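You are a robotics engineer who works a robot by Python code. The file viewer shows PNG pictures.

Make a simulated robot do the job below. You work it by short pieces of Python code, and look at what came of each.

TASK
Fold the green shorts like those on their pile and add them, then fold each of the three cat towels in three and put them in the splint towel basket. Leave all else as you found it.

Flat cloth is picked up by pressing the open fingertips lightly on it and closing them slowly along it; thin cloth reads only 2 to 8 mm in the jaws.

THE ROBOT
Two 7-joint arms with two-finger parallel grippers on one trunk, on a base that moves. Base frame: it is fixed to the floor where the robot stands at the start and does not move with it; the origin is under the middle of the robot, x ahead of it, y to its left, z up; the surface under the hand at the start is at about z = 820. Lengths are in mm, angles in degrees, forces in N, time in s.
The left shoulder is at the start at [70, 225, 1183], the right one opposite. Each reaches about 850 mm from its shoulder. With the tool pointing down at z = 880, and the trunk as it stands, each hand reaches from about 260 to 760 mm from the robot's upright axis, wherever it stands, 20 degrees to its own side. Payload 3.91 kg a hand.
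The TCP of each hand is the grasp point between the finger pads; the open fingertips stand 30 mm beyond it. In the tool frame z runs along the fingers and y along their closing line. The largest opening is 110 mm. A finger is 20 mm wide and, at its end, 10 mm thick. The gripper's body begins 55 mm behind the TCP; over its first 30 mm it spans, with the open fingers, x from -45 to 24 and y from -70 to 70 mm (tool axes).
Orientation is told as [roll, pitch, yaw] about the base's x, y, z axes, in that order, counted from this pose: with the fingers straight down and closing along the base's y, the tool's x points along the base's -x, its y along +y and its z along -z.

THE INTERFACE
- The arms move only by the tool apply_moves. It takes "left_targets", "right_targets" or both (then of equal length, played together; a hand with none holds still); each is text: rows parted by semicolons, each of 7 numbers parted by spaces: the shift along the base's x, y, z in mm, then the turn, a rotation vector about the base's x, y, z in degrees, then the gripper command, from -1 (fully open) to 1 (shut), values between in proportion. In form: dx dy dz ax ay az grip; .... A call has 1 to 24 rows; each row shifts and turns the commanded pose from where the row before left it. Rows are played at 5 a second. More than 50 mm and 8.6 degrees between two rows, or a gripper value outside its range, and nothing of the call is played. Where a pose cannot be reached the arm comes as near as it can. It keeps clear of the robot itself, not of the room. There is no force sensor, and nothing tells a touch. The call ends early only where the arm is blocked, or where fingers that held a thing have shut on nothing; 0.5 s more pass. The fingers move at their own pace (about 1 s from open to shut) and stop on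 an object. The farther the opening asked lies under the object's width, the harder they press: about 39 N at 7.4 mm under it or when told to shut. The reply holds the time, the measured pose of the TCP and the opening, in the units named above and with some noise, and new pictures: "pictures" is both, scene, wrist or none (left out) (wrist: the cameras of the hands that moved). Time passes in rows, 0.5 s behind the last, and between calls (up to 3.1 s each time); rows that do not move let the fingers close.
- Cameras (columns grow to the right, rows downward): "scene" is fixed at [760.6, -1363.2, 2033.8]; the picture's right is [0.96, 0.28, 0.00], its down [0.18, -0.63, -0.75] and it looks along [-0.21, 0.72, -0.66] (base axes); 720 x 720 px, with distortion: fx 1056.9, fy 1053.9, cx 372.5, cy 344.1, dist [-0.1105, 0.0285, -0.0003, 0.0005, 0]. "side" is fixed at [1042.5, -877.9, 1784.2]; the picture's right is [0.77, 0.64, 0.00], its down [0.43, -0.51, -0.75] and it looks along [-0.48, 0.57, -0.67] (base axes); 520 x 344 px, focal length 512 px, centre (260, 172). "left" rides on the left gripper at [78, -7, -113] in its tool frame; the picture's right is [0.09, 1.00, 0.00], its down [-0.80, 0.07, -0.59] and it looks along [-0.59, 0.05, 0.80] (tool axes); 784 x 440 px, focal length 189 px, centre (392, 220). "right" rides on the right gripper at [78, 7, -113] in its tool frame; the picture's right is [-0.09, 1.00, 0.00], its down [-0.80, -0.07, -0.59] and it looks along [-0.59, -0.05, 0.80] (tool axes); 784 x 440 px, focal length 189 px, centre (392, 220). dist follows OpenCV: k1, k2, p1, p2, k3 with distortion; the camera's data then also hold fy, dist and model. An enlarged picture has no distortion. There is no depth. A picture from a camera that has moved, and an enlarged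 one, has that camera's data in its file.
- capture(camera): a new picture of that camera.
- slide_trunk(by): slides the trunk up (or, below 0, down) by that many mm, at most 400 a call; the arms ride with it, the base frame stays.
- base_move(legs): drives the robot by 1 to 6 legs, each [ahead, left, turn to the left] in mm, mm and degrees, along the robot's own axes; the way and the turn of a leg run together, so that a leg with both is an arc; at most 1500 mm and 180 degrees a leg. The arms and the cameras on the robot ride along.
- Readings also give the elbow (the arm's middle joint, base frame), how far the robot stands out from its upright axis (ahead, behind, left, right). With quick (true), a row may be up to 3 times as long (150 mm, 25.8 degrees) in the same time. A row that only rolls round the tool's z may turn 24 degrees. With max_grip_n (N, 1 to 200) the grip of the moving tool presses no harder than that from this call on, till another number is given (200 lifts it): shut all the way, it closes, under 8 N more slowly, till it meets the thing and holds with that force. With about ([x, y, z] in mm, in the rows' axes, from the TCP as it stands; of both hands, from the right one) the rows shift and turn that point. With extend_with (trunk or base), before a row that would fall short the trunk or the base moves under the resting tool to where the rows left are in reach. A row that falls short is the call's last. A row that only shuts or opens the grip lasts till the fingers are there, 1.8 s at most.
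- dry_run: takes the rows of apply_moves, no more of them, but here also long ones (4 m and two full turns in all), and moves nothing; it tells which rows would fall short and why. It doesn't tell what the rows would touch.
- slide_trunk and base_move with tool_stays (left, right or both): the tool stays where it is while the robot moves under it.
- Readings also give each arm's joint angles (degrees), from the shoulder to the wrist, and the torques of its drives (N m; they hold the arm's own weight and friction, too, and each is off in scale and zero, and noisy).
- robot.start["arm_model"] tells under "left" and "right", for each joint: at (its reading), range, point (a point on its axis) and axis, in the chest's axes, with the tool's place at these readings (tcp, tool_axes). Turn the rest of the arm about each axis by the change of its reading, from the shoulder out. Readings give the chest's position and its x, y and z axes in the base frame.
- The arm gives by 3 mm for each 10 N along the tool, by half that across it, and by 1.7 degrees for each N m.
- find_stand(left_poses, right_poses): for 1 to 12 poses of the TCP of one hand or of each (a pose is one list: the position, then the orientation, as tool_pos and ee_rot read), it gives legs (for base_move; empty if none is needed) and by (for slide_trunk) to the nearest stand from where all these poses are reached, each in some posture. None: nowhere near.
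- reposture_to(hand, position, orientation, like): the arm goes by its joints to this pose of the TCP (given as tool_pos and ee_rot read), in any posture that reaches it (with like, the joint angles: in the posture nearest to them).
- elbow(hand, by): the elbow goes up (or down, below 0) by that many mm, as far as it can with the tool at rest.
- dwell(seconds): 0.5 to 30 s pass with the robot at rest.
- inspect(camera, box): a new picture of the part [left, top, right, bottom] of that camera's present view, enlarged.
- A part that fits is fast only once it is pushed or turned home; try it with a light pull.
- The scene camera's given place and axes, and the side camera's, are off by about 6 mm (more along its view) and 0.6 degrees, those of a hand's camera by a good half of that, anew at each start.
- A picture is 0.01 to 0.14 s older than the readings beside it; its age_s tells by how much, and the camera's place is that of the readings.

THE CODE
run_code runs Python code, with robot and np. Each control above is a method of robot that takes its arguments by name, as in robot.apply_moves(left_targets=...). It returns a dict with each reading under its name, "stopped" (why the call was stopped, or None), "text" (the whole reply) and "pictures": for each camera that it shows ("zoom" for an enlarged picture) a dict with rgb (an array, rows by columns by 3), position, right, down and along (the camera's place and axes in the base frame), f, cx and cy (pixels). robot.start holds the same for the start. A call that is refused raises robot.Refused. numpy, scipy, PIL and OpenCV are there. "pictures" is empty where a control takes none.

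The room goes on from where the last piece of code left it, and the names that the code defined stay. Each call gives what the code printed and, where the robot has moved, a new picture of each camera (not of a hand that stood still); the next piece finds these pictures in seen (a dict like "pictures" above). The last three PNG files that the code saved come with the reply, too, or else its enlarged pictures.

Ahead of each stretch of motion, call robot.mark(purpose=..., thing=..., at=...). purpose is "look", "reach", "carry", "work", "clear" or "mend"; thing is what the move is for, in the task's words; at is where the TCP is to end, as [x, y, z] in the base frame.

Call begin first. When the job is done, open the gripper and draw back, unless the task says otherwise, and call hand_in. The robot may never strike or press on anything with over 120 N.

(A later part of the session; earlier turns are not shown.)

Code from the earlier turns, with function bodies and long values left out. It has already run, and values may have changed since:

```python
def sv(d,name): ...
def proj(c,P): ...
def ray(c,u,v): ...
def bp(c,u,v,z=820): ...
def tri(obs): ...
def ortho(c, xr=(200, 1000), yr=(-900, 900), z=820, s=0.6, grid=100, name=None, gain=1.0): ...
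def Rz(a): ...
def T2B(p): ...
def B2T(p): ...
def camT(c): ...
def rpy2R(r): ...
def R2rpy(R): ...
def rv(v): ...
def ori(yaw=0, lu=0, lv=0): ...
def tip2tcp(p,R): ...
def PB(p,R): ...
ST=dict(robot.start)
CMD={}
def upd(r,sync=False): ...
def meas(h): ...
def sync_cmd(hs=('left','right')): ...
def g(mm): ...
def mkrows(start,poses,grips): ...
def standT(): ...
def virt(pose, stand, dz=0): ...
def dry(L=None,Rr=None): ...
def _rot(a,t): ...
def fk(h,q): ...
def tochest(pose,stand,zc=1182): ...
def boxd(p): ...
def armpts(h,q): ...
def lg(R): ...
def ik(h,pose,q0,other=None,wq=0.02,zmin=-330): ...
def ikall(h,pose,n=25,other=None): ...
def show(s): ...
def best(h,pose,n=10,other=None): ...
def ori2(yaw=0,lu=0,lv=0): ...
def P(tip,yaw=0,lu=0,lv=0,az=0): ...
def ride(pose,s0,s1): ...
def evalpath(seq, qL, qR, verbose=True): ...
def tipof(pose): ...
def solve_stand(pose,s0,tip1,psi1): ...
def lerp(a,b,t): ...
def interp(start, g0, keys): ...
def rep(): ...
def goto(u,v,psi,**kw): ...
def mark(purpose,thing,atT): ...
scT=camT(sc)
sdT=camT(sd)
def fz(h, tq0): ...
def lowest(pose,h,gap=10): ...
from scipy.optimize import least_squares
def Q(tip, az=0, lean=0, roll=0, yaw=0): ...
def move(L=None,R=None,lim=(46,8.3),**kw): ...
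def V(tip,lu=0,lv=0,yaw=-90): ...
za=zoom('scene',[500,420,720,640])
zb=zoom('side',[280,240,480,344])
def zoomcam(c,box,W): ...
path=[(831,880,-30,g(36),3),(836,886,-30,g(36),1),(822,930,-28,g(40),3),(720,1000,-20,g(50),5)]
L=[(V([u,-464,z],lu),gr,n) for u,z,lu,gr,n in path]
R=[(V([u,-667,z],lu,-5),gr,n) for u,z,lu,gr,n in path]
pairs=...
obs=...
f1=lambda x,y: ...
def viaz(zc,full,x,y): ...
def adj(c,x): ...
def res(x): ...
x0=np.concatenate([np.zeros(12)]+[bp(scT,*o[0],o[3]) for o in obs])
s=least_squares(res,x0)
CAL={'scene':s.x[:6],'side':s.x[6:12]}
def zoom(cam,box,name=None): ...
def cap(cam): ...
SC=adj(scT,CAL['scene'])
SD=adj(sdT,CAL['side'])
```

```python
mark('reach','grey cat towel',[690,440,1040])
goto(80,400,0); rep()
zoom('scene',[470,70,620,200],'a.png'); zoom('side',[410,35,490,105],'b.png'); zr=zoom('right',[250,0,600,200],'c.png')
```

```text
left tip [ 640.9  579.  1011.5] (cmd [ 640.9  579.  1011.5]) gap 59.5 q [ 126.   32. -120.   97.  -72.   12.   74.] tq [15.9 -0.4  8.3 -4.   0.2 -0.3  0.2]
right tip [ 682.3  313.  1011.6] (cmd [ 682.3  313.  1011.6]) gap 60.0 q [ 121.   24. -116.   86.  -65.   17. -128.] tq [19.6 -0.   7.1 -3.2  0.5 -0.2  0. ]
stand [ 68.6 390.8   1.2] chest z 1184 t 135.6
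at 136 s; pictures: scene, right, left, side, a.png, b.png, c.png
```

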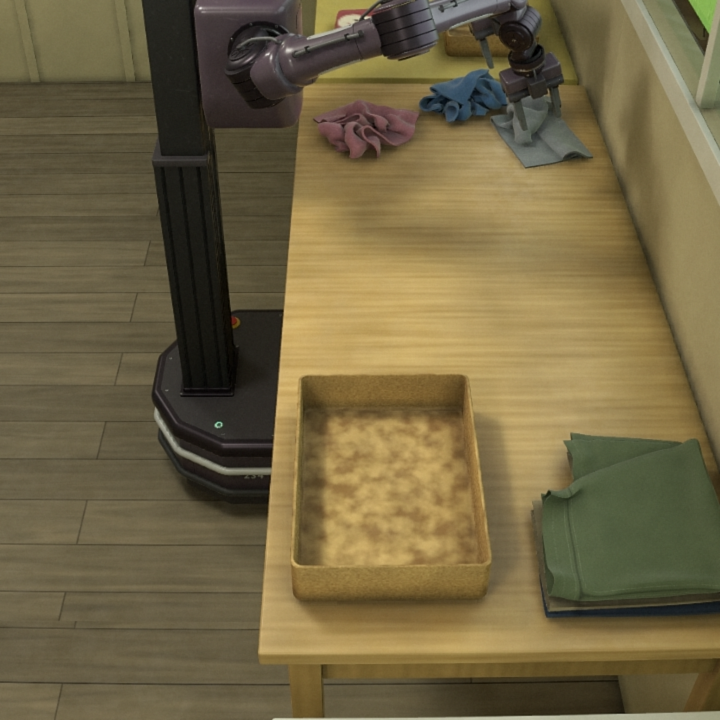

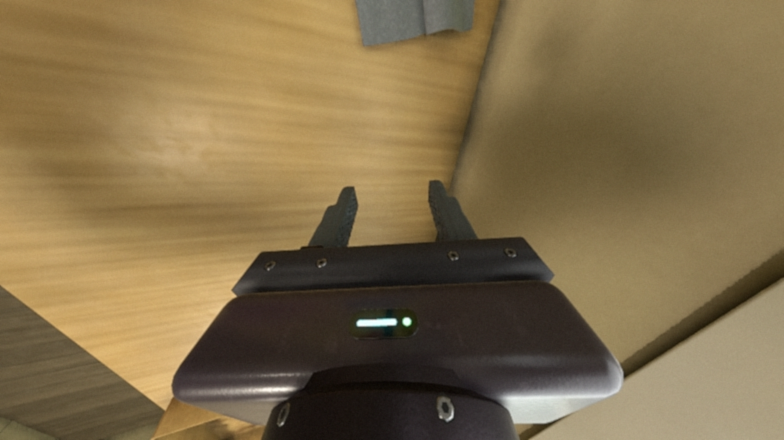

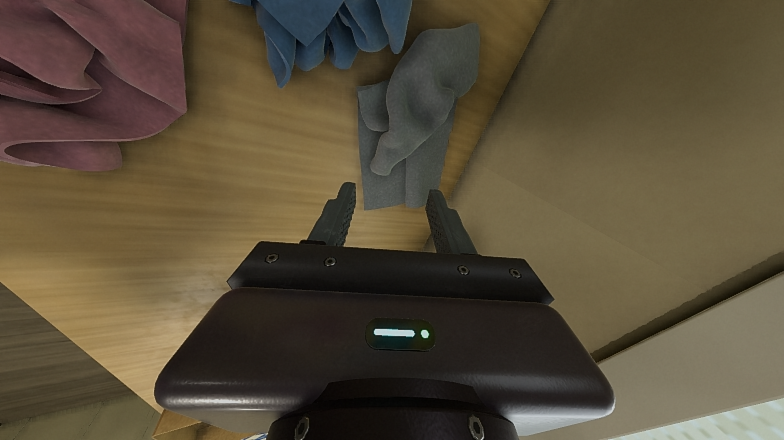

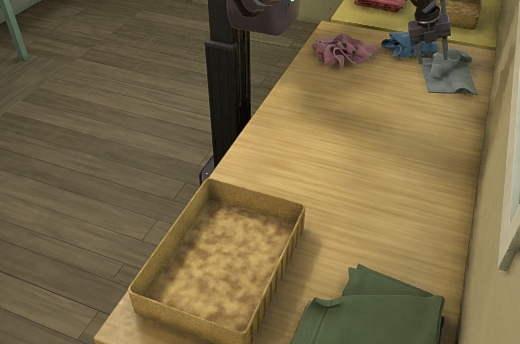

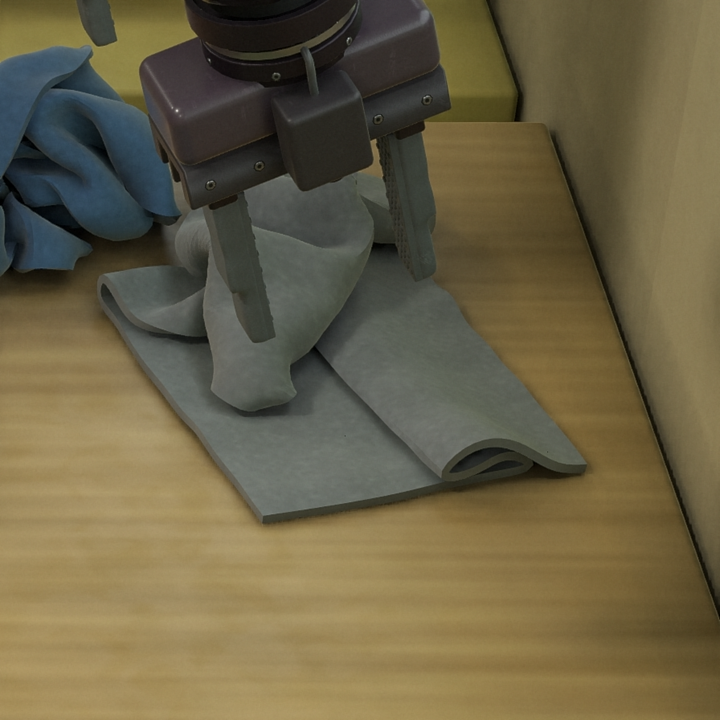

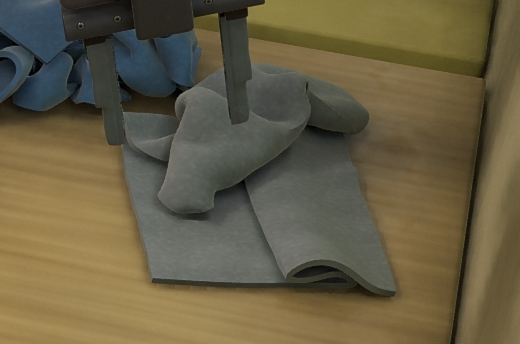

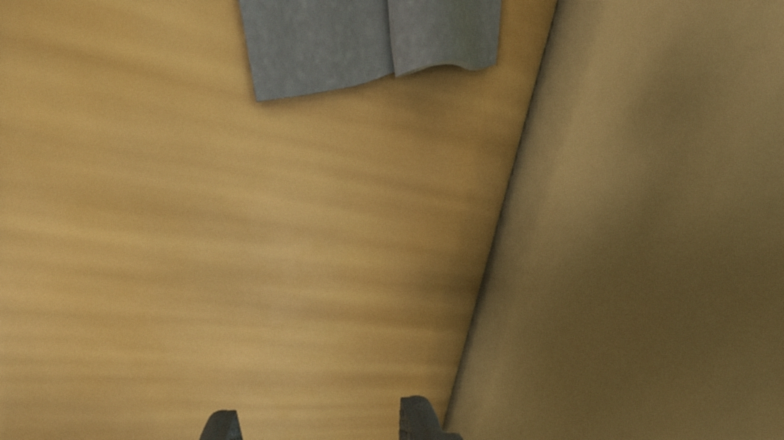

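```python
zs=zoom('scene',[470,70,620,200]); zd=zoom('side',[410,35,490,105])
print(tri([(zs,262,517),(zd,153,279),(zr,257,101)]),tri([(zs,586,465),(zd,396,292),(zr,497,64)]))
print(bp(zs,262,517,825),bp(zs,586,465,825),bp(zr,257,101,825),bp(zr,497,64,825),bp(zs,443,476,828),bp(zs,531,465,826))
ortho(zs,xr=(560,900),yr=(380,820),z=825,s=2,grid=50,name='a.png',gain=1.3)
zl=zoom('left',[250,0,620,230]); ortho(zl,xr=(560,900),yr=(380,820),z=825,s=2,grid=50,name='b.png',gain=1.8)
```

```text
(array([688.78782088, 448.17077919, 817.97678113]), [0.5, 0.9, 0.6]) (array([847.29694475, 494.34198787, 818.48700689]), [1.6, 0.9, 2.3])
[686.4917774  437.54502646 825.        ] [842.7785788 482.5006216 825.       ] [686.99106244 446.4127705  825.        ] [845.70404835 492.85584874 825.        ] [773.64597528 468.02894204 828.        ] [816.7542151  480.91969089 826.        ]
at 136 s; pictures: a.png, b.png
```

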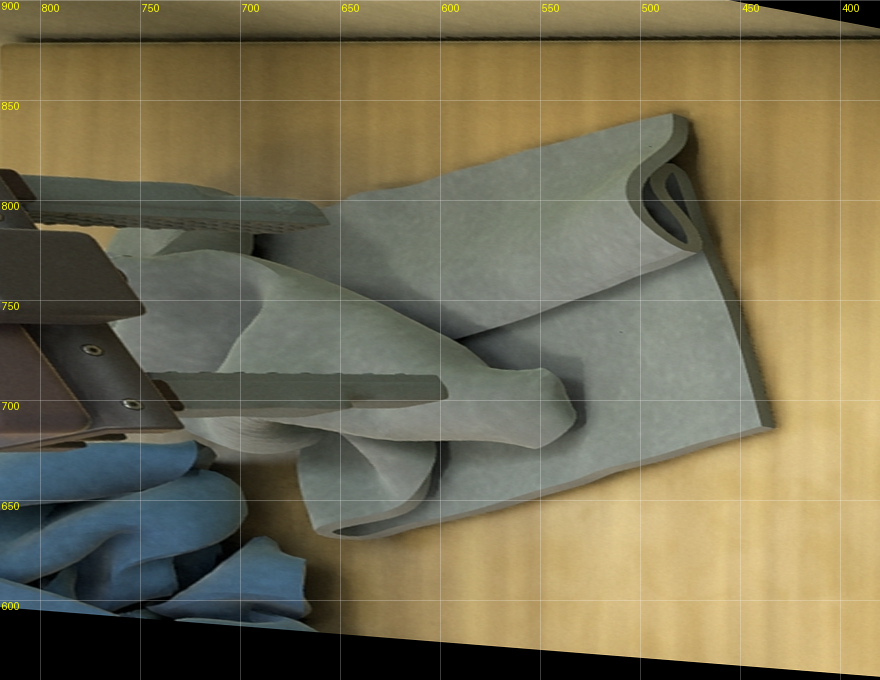

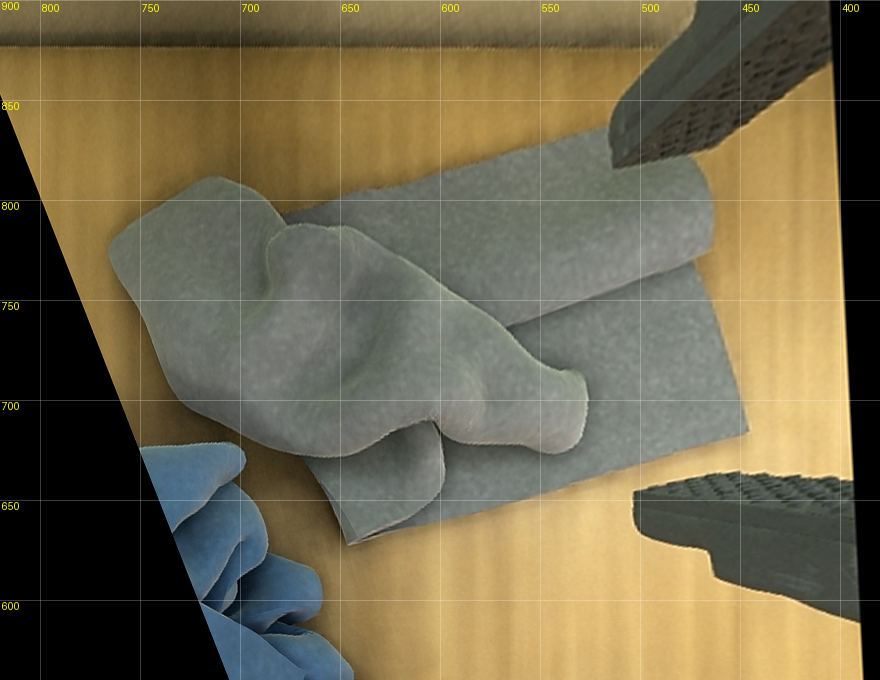

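```python
def edge_pinch(edgept,ein,az,lean,yaw,ztop=823.5,inside=42,outside=12,roll=4,press=2.0):
    # edgept: xy on the cloth's edge; ein: unit xy pointing into the cloth; closing line along ein; az at right angles to it
    ein=np.array(ein,float); ein/=np.linalg.norm(ein); e=np.array(edgept,float)
    left=np.array([-np.sin(np.radians(az)),np.cos(np.radians(az))]); sgn=-np.sign(left@ein)  # body leans to the outer side
    op=inside+outside; fw=np.array([np.cos(np.radians(az)),np.sin(np.radians(az))])*10*(1-np.cos(np.radians(lean)))*0
    dz=10*abs(np.sin(np.radians(lean))); r=np.radians(roll)
    def at(gap,z=None):
        c=e+ein*(inside-gap/2)+fw; zz=ztop+dz-gap/2*np.sin(r)-press
        return Q([c[0],c[1],zz if z is None else zz+z],az,lean,sgn*roll,yaw)
    return dict(hover=at(op,45),low=at(op,12),down=at(op),mid=at(18),shut=at(8),op=op)
def pinch_keys(p): return [(p['down'],g(p['op']),2),(p['mid'],g(18),5),(p['shut'],1,2),(p['shut'],1,2)]
pa=edge_pinch([704,451],[-.27,.96],16,25,180)
mark('reach','grey cat towel',pa['shut'][0])
move([(Q([700,640,1000],-10,20,0,-110),g(54),10)],[(pa['hover'],g(54),8),(pa['low'],g(54),2)])
tq0={h:np.array(ST[h+'_joint torques']) for h in CMD}
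move(None,pinch_keys(pa)); rep()
zoom('scene',[470,70,620,200],'a.png'); zr=zoom('right',[280,110,510,260],'b.png')
```

```text
left tip [701.1 640.1 998.9] (cmd [ 700.  640. 1000.]) gap 53.5 q [ 123.   38. -124.   85.  -62.   15.   17.] tq [17.  -2.6  8.4 -4.7  0.7 -0.2  0.2]
right tip [696.9 486.8 828. ] (cmd [693.7 487.6 825.4]) gap 5.2 q [  87.    1. -103.   62.  -56.  -13.  -44.] tq [16.5 -2.   5.2  0.4  0.6  0.4  0. ]
stand [ 68.5 391.    1.2] chest z 1184 t 141.7
at 142 s; pictures: scene, right, left, side, a.png, b.png
```

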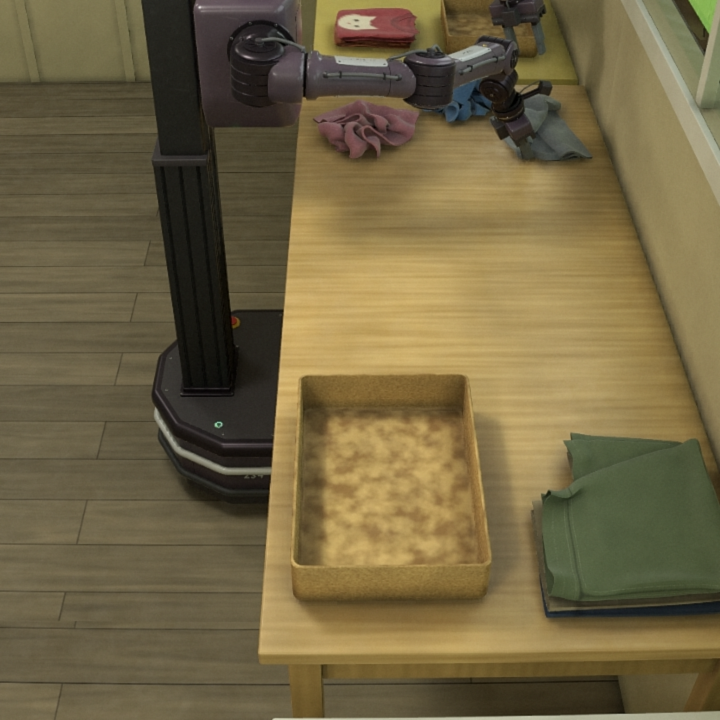

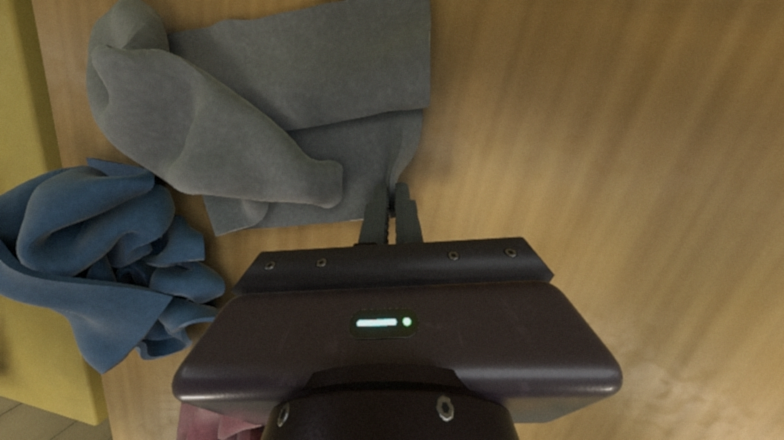

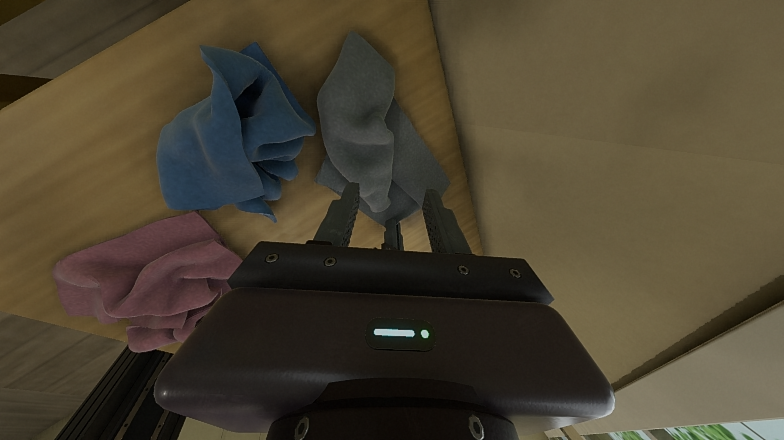

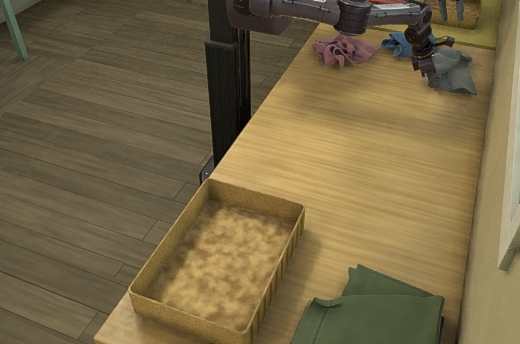

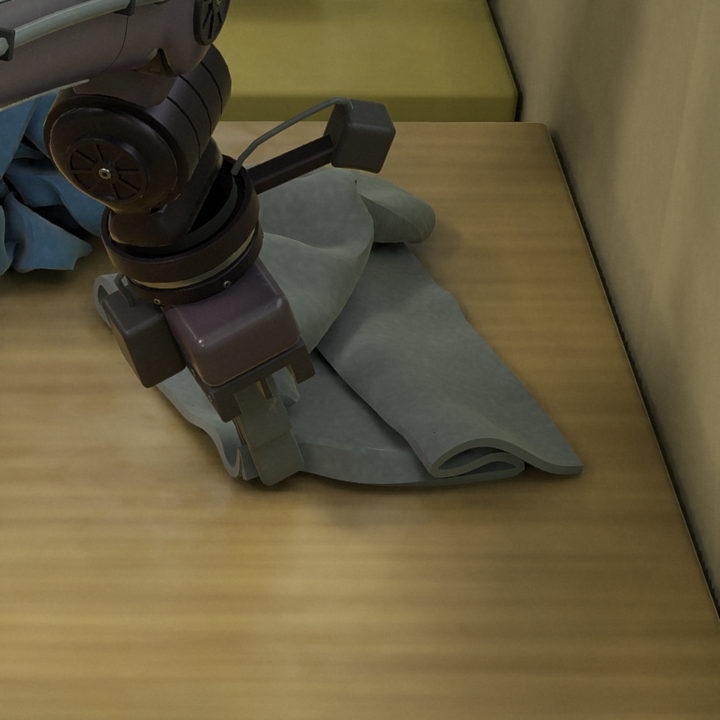

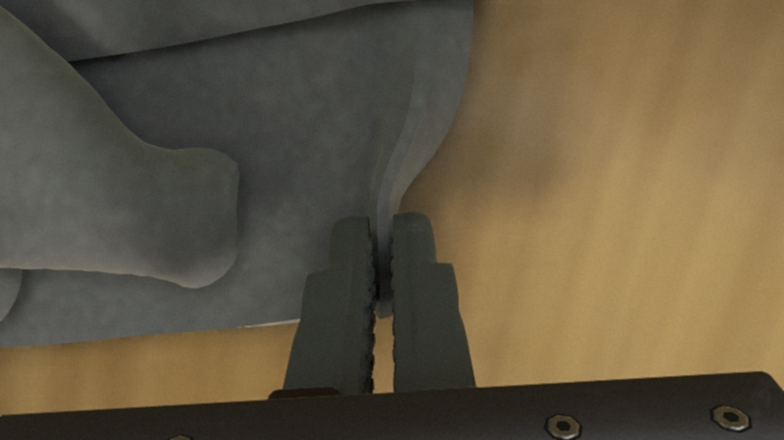

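```python
ZB=zoom('left',[120,20,380,240],'b.png'); ZP=zoom('left',[30,190,290,360],'c.png')
mark('work','grey cat towel',[545,400,885])
move(None,[(Q([680,475,850],18,22,-4,180),1,2),(Q([560,405,860],32,18,-4,180),1,7)]); rep()
zs=zoom('scene',[420,70,620,230],'a.png')
```

```text
left tip [701.9 640.5 998.4] (cmd [ 700.  640. 1000.]) gap 53.5 q [ 123.   38. -124.   85.  -62.   15.   17.] tq [16.8 -2.6  8.5 -4.1  0.7 -0.3  0.2]
right tip [561.6 405.2 858.2] (cmd [560. 405. 860.]) gap 4.5 q [  92.   25. -101.  102.  -64.  -10.  -44.] tq [17.6 -0.8  7.9 -0.1  0.5 -0.1 -0. ]
stand [ 68.5 391.    1.2] chest z 1184 t 144.1
at 144 s; pictures: scene, right, side, b.png, c.png, a.png
```

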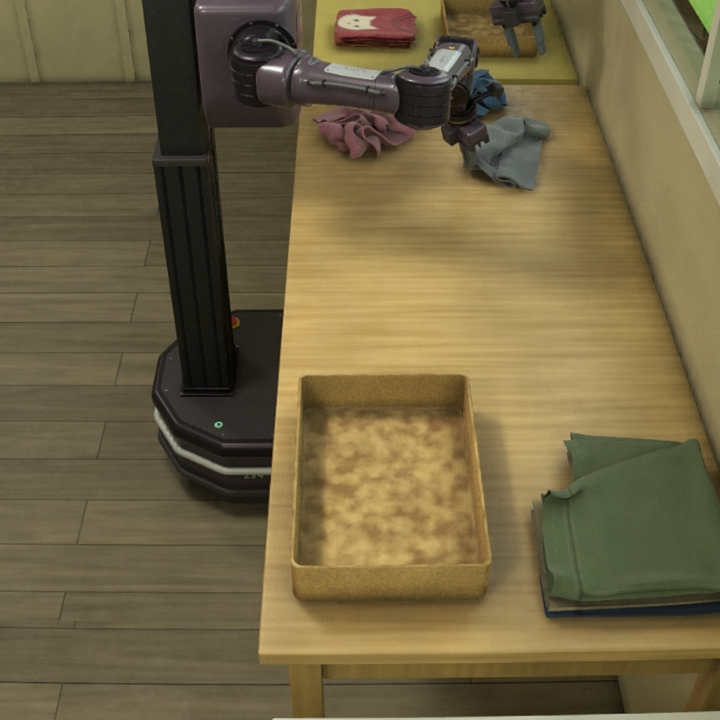

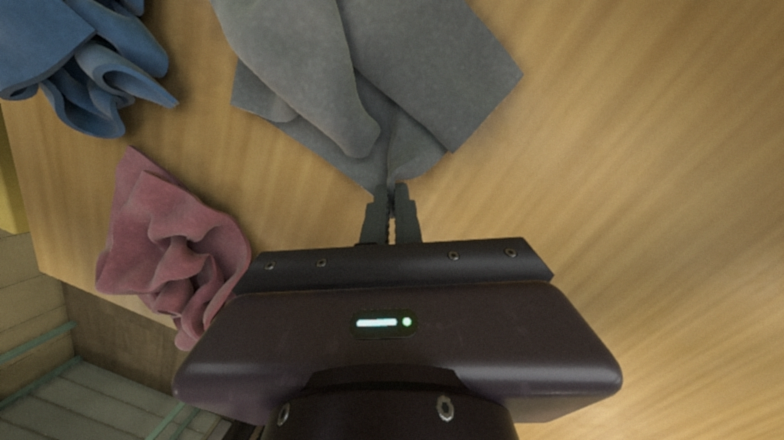

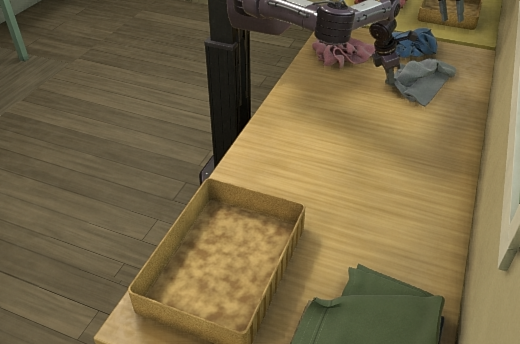

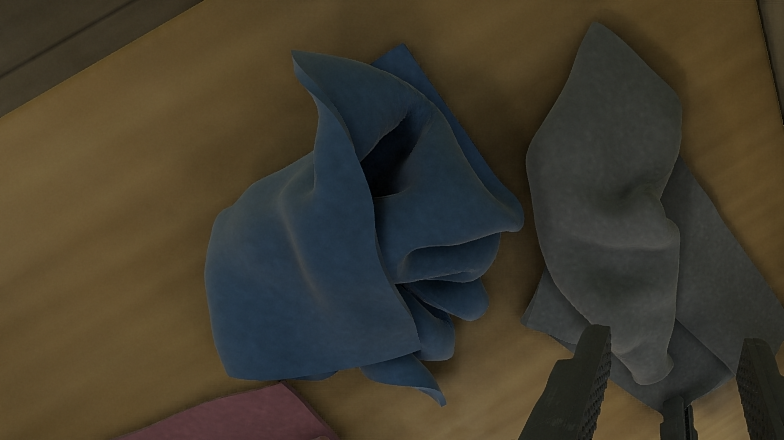

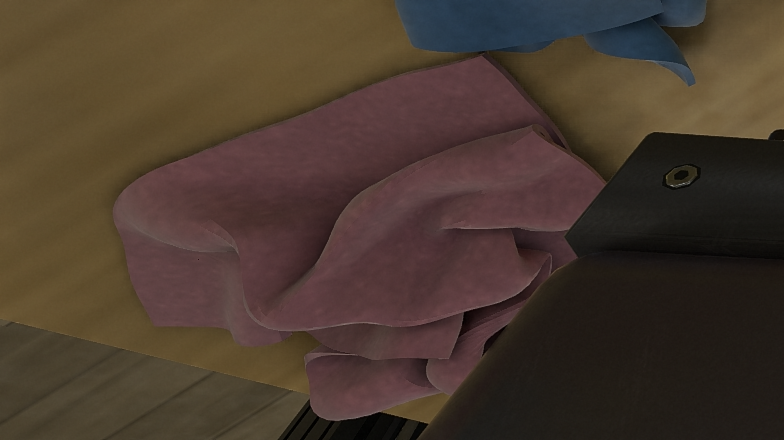

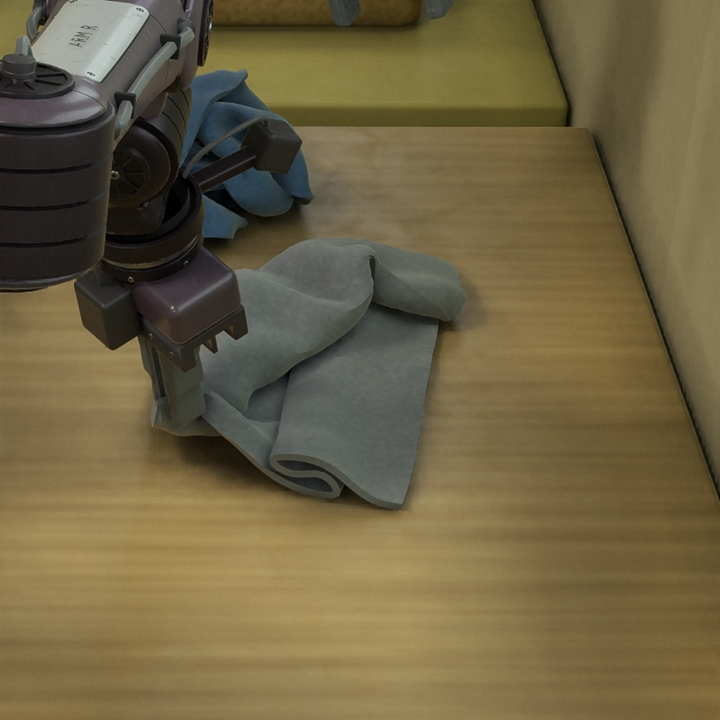

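```python
mark('work','grey cat towel',[625,190,885])
move([(Q([720,500,990],-15,25,0,-135),g(54),10)],[(Q([575,310,858],38,20,-4,180),1,5),(Q([630,195,856],50,22,-4,180),1,6)]); rep()
zs=zoom('scene',[440,110,640,290],'a.png'); ortho(zs,xr=(540,900),yr=(100,600),z=825,s=2,grid=50,name='b.png',gain=1.3)
zr=zoom('right',[200,0,620,240]); ortho(zr,xr=(540,900),yr=(100,600),z=825,s=2,grid=50,name='c.png',gain=1.3)
```

```text
left tip [722.  501.1 988.7] (cmd [720. 500. 990.]) gap 53.5 q [ 120.   22. -122.   83.  -54.   12.    3.] tq [18.   0.3  7.9 -4.4  0.8 -0.5  0. ]
right tip [631.6 194.8 854.6] (cmd [630. 195. 856.]) gap 4.5 q [  95.   54. -108.   94.  -55.    9.  -96.] tq [16.9 -0.9  8.1 -0.6  0.8  0.2 -0.1]
stand [ 68.5 391.1   1.2] chest z 1184 t 147.5
at 148 s; pictures: scene, right, left, side, a.png, b.png, c.png
```

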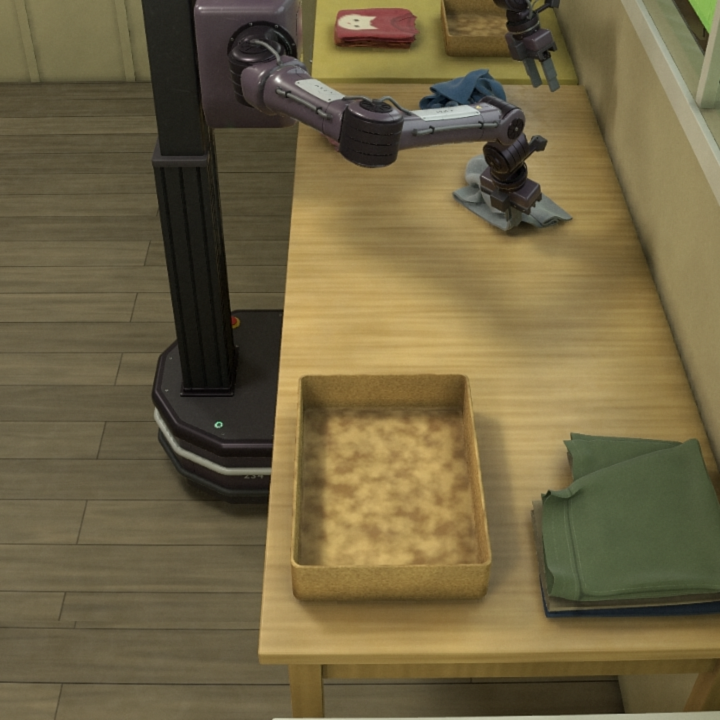

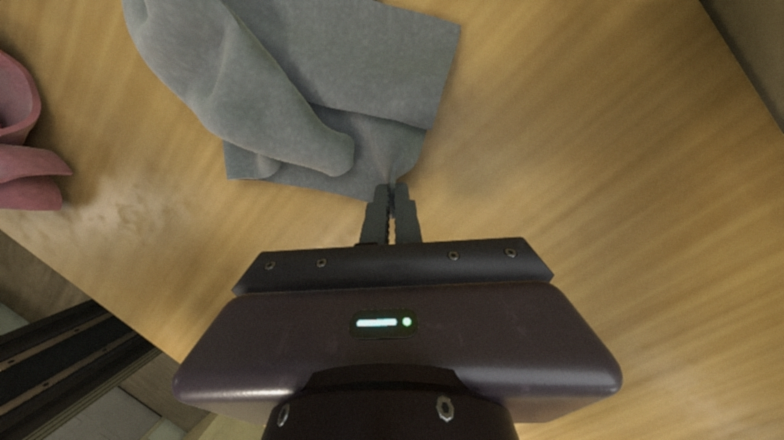

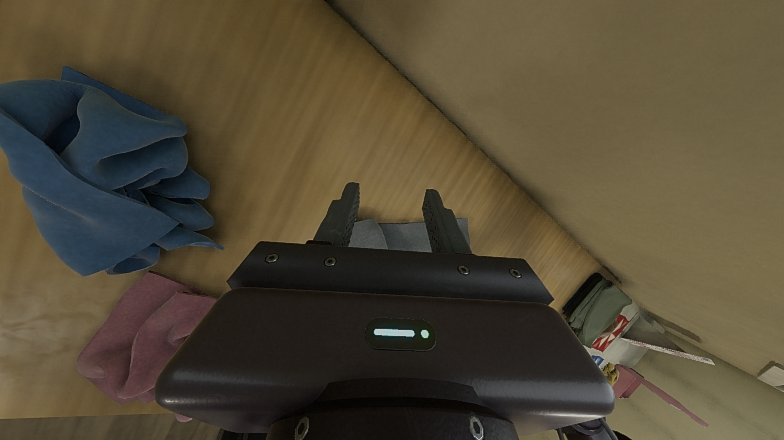

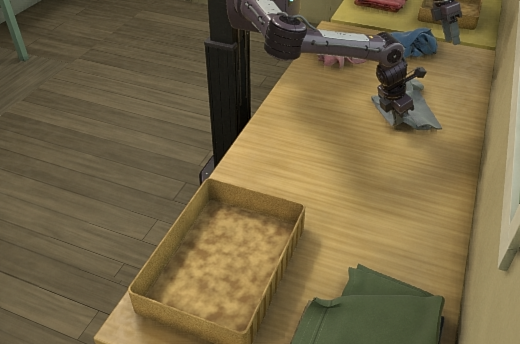

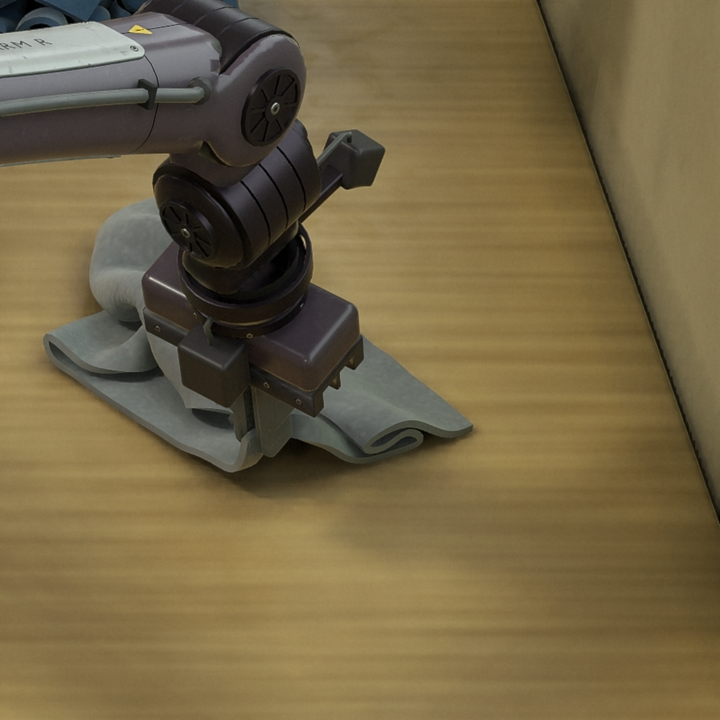

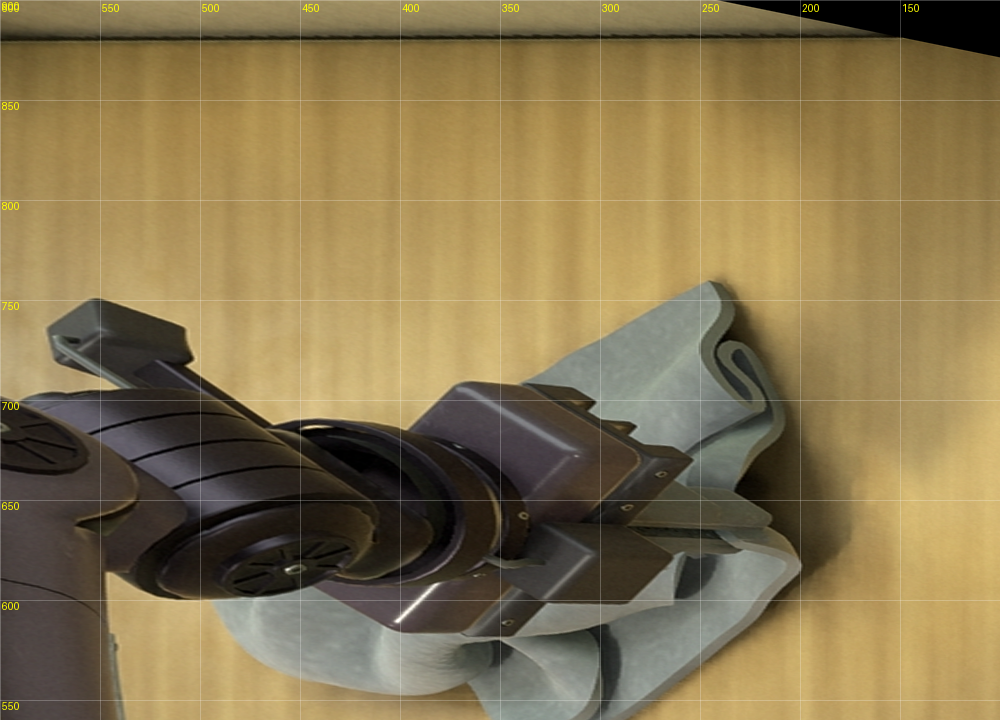

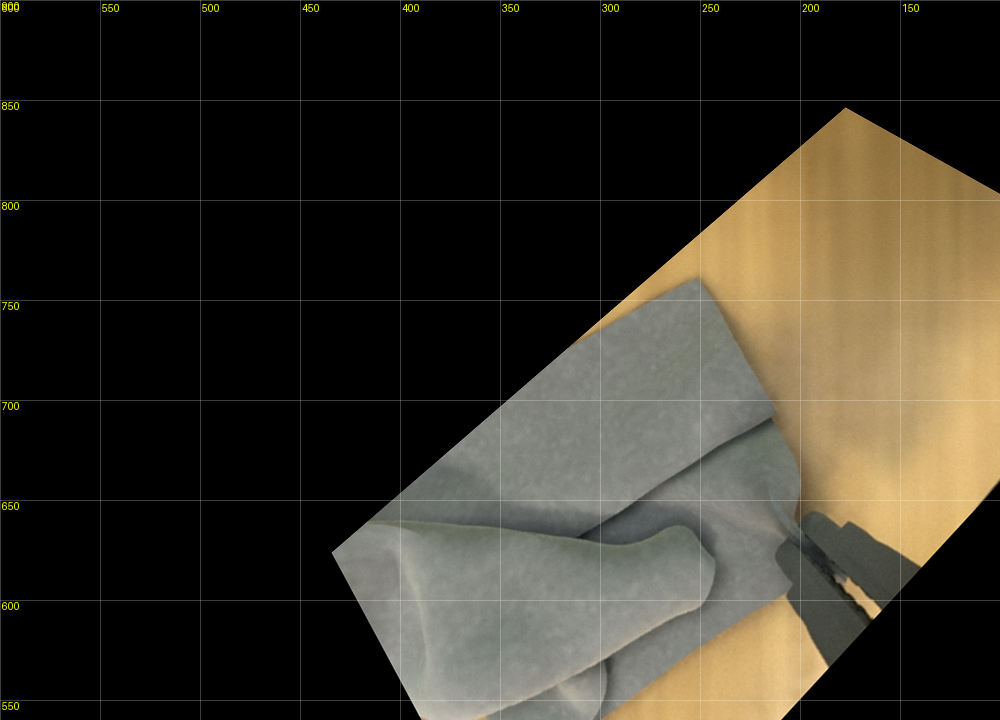

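```python
pb_=edge_pinch([762-.88*13,250-.48*13],[-.48,.88],28.6,8,180,inside=42)
mark('reach','grey cat towel',pb_['shut'][0])
sF=(95,175,0)
print(dry([virt(CMD['left'],standT()),virt(pb_['hover'],sF),virt(pb_['down'],sF),virt(pb_['shut'],sF)],[virt(CMD['right'],sF)]*4)['text'])
o=evalpath([(pb_['hover'],CMD['right'],sF,1182),(pb_['shut'],CMD['right'],sF,1182)],ST['left_joint angles'],ST['right_joint angles'])
```

```text
every row is in reach
L [  99.   -8. -133.   38.  -69.   31.  -12.] err 0.1 mar 14 clr 176 elbow [360. 168.  34.] 
   R [  91.   23. -102.   90.  -57.   -1.  -73.] err 0.1 mar 27 clr 226 elbow [ 350. -326.    2.] | apart 19
L [  95.   -2. -128.   44.  -68.   22.  -12.] err 0.3 mar 16 clr 185 elbow [366. 197.  16.] 
   R [  91.   23. -102.   90.  -57.   -2.  -73.] err 0.2 mar 27 clr 226 elbow [ 350. -326.    2.] | apart 9
at 148 s; pictures: scene, side
```

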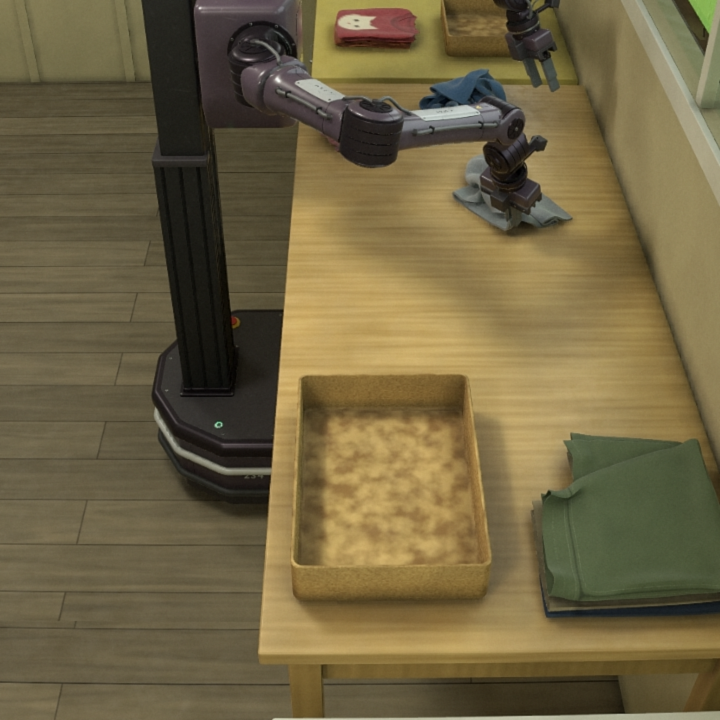

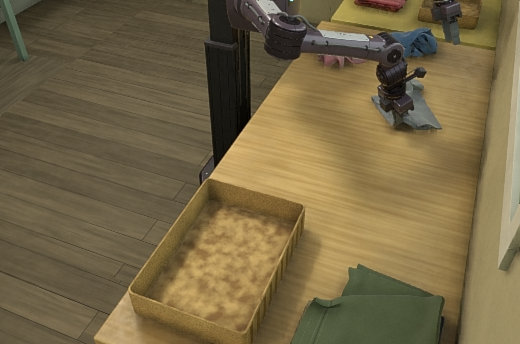

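```python
goto(*sF,tool_stays='right'); rep()
Ra=Q([630,195,856],55,42,-4,180)
move([(pb_['hover'],g(54),10),(pb_['low'],g(54),2)],[(Ra,1,4)]); rep()
zl=zoom('left',[280,110,510,260],'a.png'); zr=zoom('right',[250,0,620,210],'b.png'); ortho(zl,xr=(680,820),yr=(180,340),z=825,s=4,grid=20,name='c.png',gain=1.5)
```

```text
left tip [750.2 264.4 988.6] (cmd [750.2 264.4 988.6]) gap 53.5 q [ 120.   22. -122.   83.  -54.   12.    3.] tq [17.7  0.   7.5 -5.3  0.8 -0.3  0.1]
right tip [631.2 189.3 854.3] (cmd [631.2 189.3 854.3]) gap 4.5 q [  92.   24. -102.   92.  -56.   -2.  -72.] tq [18.4  0.2  8.1 -0.2  0.9  0.  -0.1]
stand [ 93.7 173.8  -0.3] chest z 1182 t 152.4
left tip [744.3 256.  833.1] (cmd [743.4 256.9 833. ]) gap 53.5 q [  97.   -5. -131.   42.  -67.   26.  -10.] tq [20.5  0.1  4.  -5.4  0.1 -0.2  0.1]
right tip [630.6 194.5 856.1] (cmd [630. 195. 856.]) gap 4.5 q [  84.   39. -102.  104.  -33.   -9.  -86.] tq [17.2 -0.9  8.7  1.2  1.5  0.1 -0.1]
stand [ 93.7 173.9  -0.3] chest z 1179 t 155.7
at 156 s; pictures: scene, right, left, side, a.png, b.png, c.png
```

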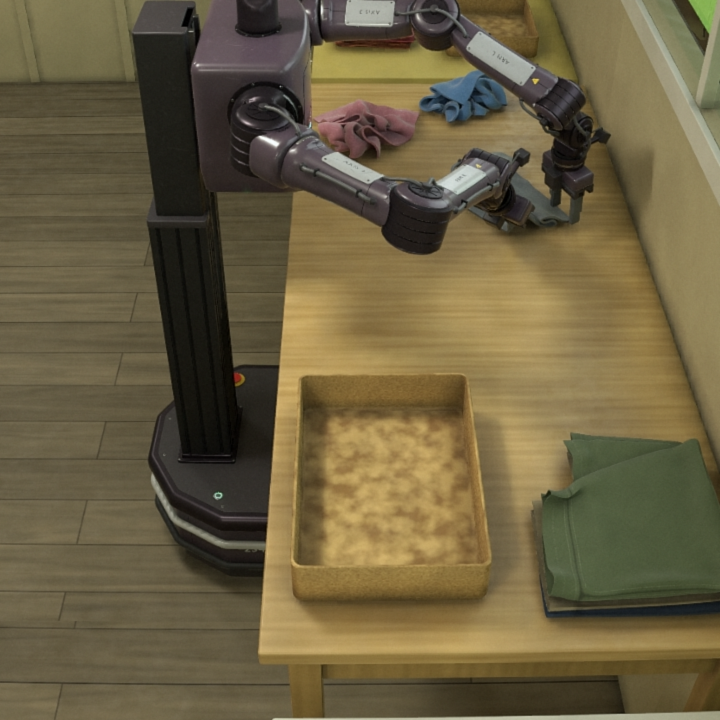

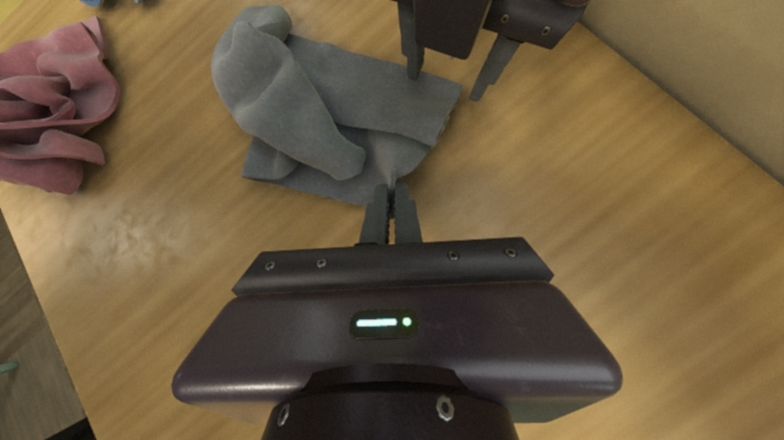

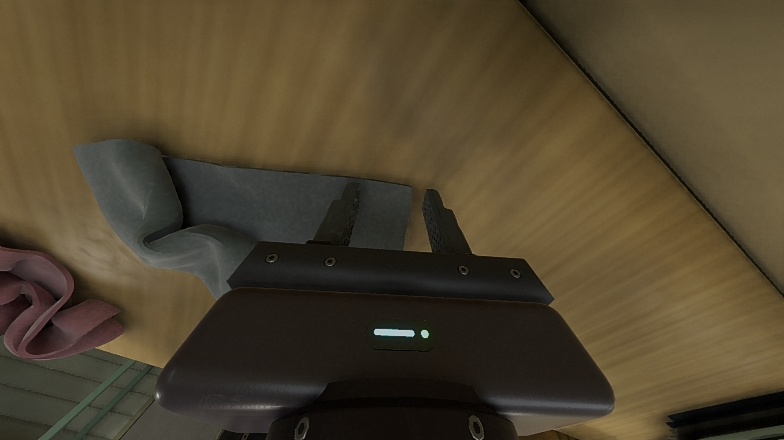

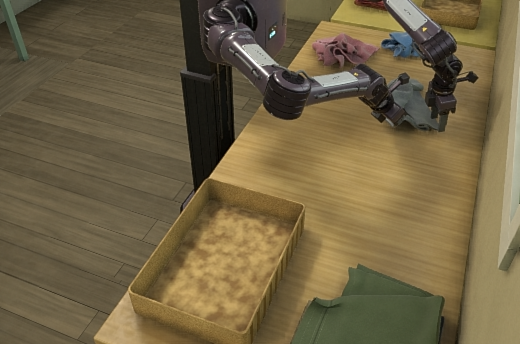

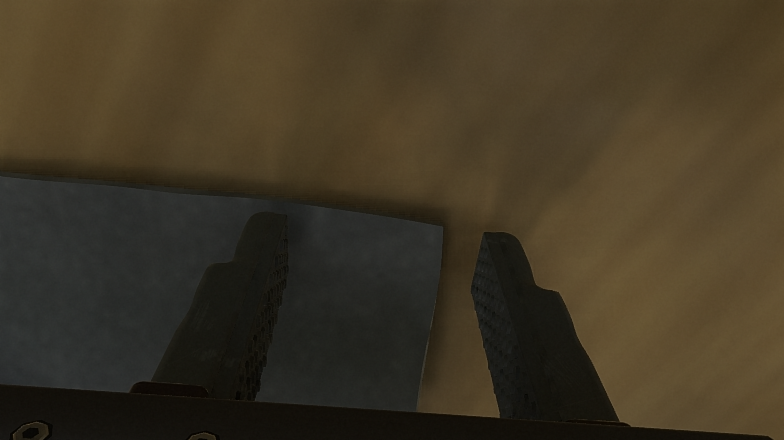

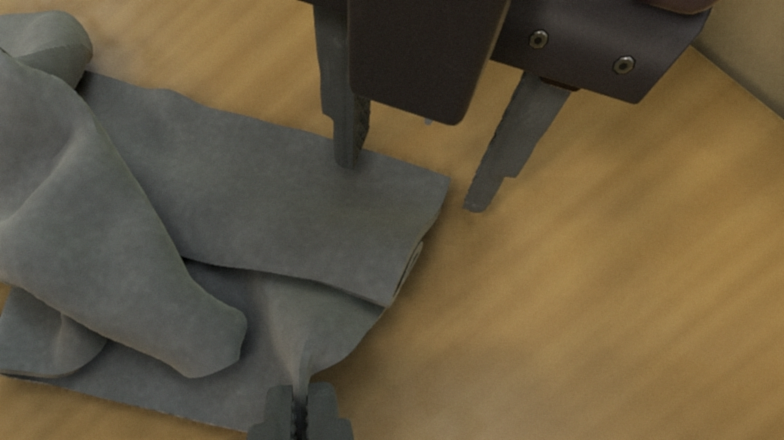

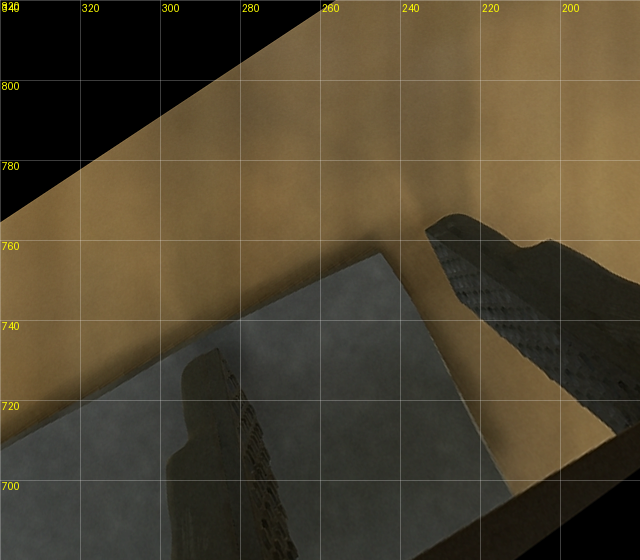

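```python
pb_=edge_pinch([757-.88*14,245-.48*14],[-.48,.88],28.6,8,180,inside=42)
move(pinch_keys(pb_)); rep()
def ikbest(h,pose,seeds,zmin=-330):
    b=None
    for q in seeds:
        s=ik(h,pose,q,wq=0.003,zmin=zmin)
        if s['err']<2 and (b is None or s['cost']<b['cost']): b=s
    return b
SEED=[[100,20,-120,80,-65,15,50],[50,30,-50,100,-50,-30,20],[20,50,-40,130,-20,-40,0],[90,60,-110,130,-30,-20,20]]
for zc in (1182,1300):
  for z,lean,lv in [(835,0,0),(835,30,10),(835,50,10),(835,65,15),(985,20,10),(985,45,10),(1320,45,10),(1320,70,10)]:
    row=''
    for fw in range(250,851,50):
        s=ikbest('left',tochest(P([fw,125,z],-90,-lean,lv),(0,0,0),zc),SEED,820-zc)
        row+=' %d:%s'%(fw,'--' if s is None or s['clr']<15 else '%02d'%s['mar'])
    print(zc,z,lean,row)
```

```text
left tip [727.9 269.9 827. ] (cmd [726.5 271.6 822.6]) gap 5.2 q [  99.    1. -128.   52.  -67.   20.   -7.] tq [15.   0.3  3.8 -2.2 -0.2  0.3  0.1]
right tip [630.2 194.3 856.2] (cmd [630. 195. 856.]) gap 4.5 q [  84.   39. -102.  104.  -33.   -9.  -86.] tq [17.4 -0.4  8.6  1.2  1.5  0.1 -0.1]
stand [ 93.7 173.9  -0.3] chest z 1179 t 158.0
1182 835 0  250:01 300:09 350:18 400:19 450:19 500:19 550:19 600:19 650:15 700:-- 750:-- 800:-- 850:--
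1182 835 30  250:-- 300:-- 350:01 400:09 450:18 500:19 550:19 600:19 650:21 700:28 750:27 800:19 850:--
1182 835 50  250:-- 300:-- 350:-- 400:07 450:12 500:19 550:27 600:37 650:47 700:57 750:51 800:24 850:18
1182 835 65  250:-- 300:-- 350:09 400:12 450:17 500:22 550:30 600:38 650:47 700:55 750:52 800:44 850:23
1182 985 20  250:-- 300:-- 350:-- 400:05 450:16 500:19 550:19 600:20 650:22 700:23 750:23 800:09 850:--
1182 985 45  250:-- 300:-- 350:-- 400:-- 450:00 500:10 550:21 600:26 650:19 700:19 750:26 800:37 850:28
1182 1320 45  250:-- 300:-- 350:-- 400:00 450:03 500:08 550:12 600:16 650:19 700:19 750:20 800:18 850:--
1182 1320 70  250:-- 300:-- 350:-- 400:00 450:02 500:08 550:14 600:19 650:20 700:22 750:26 800:32 850:34
1300 835 0  250:17 300:21 350:21 400:23 450:24 500:24 550:23 600:19 650:19 700:-- 750:-- 800:-- 850:--
1300 835 30  250:10 300:12 350:16 400:23 450:30 500:39 550:44 600:43 650:43 700:25 750:22 800:-- 850:--
1300 835 50  250:20 300:21 350:23 400:26 450:31 500:37 550:44 600:53 650:54 700:51 750:42 800:17 850:--
1300 835 65  250:23 300:23 350:23 400:29 450:33 500:42 550:48 600:54 650:50 700:45 750:40 800:16 850:--
1300 985 20  250:-- 300:-- 350:01 400:10 450:20 500:28 550:30 600:31 650:30 700:29 750:21 800:-- 850:--
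1300 985 45  250:-- 300:-- 350:-- 400:01 450:08 500:17 550:26 600:37 650:41 700:43 750:45 800:26 850:19
1300 1320 45  250:-- 300:-- 350:-- 400:04 450:10 500:15 550:19 600:19 650:19 700:20 750:22 800:24 850:18
1300 1320 70  250:-- 300:-- 350:-- 400:-- 450:-- 500:04 550:13 600:19 650:22 700:20 750:32 800:41 850:43
at 158 s; pictures: scene, left, side
```

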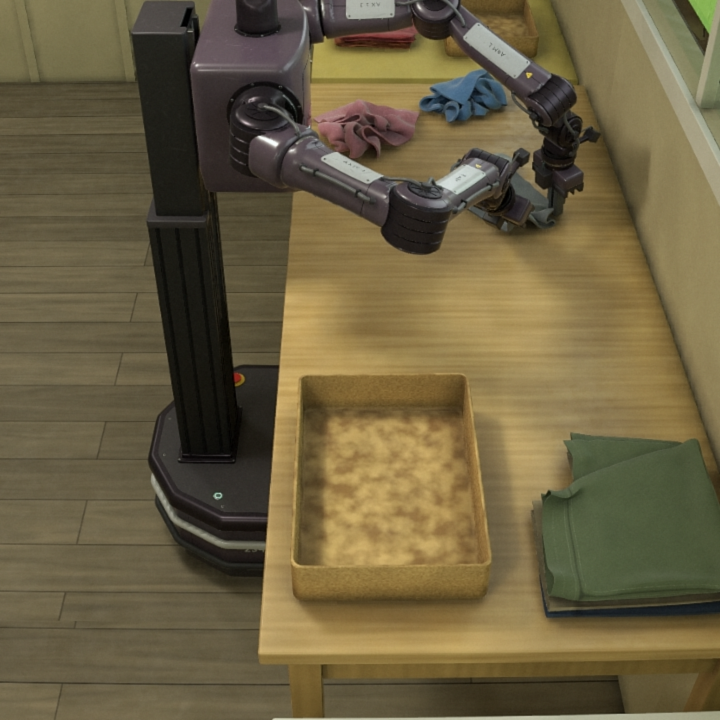

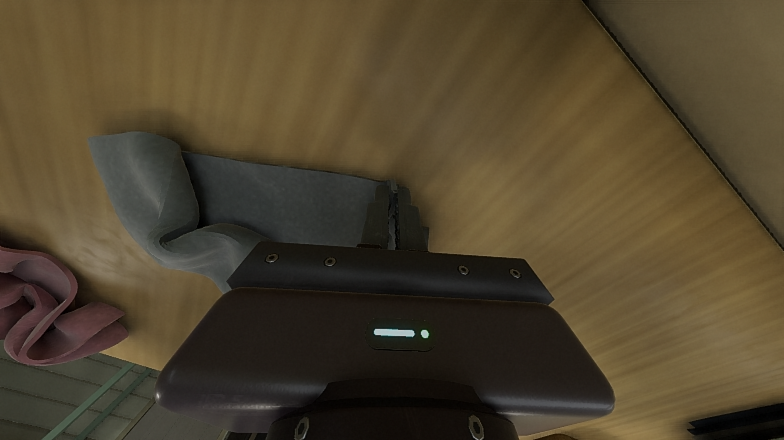

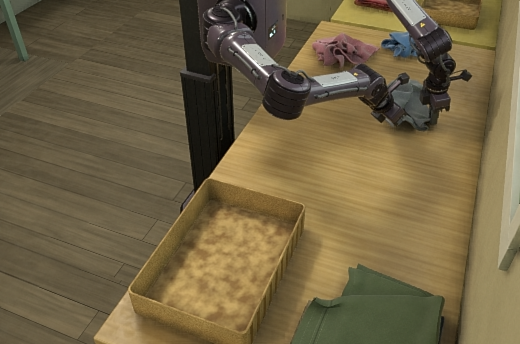

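```python
mark('work','grey cat towel',[680,175,1360])
r=robot.slide_trunk(by=120); upd(r,True)
move([(P([700,285,1120],-110,-20,3),1,7),(P([690,292,1330],-90,-45,8),1,7)],[(P([665,85,1120],-100,-20,-30),1,7),(P([690,58,1330],-90,-45,-20),1,7)]); rep()
zoom('side',[330,0,520,140],'a.png');zs=zoom('scene',[440,0,700,260],'b.png')
```

```text
left tip [ 686.7  291.8 1332.4] (cmd [ 690.  292. 1330.]) gap 4.5 q [ 140.   37. -105.  103.  -72.    2.   72.] tq [13.  -1.9  7.8 -6.4  0.8 -0.8  0.1]
right tip [ 688.    58.2 1331.9] (cmd [ 690.   58. 1330.]) gap 4.2 q [ 130.   45.  -95.  106.  -69.   -0. -106.] tq [14.6 -2.4  7.  -4.5  1.2 -0.6 -0. ]
stand [ 93.7 173.9  -0.3] chest z 1302 t 164.0
at 164 s; pictures: scene, right, left, side, a.png, b.png
```

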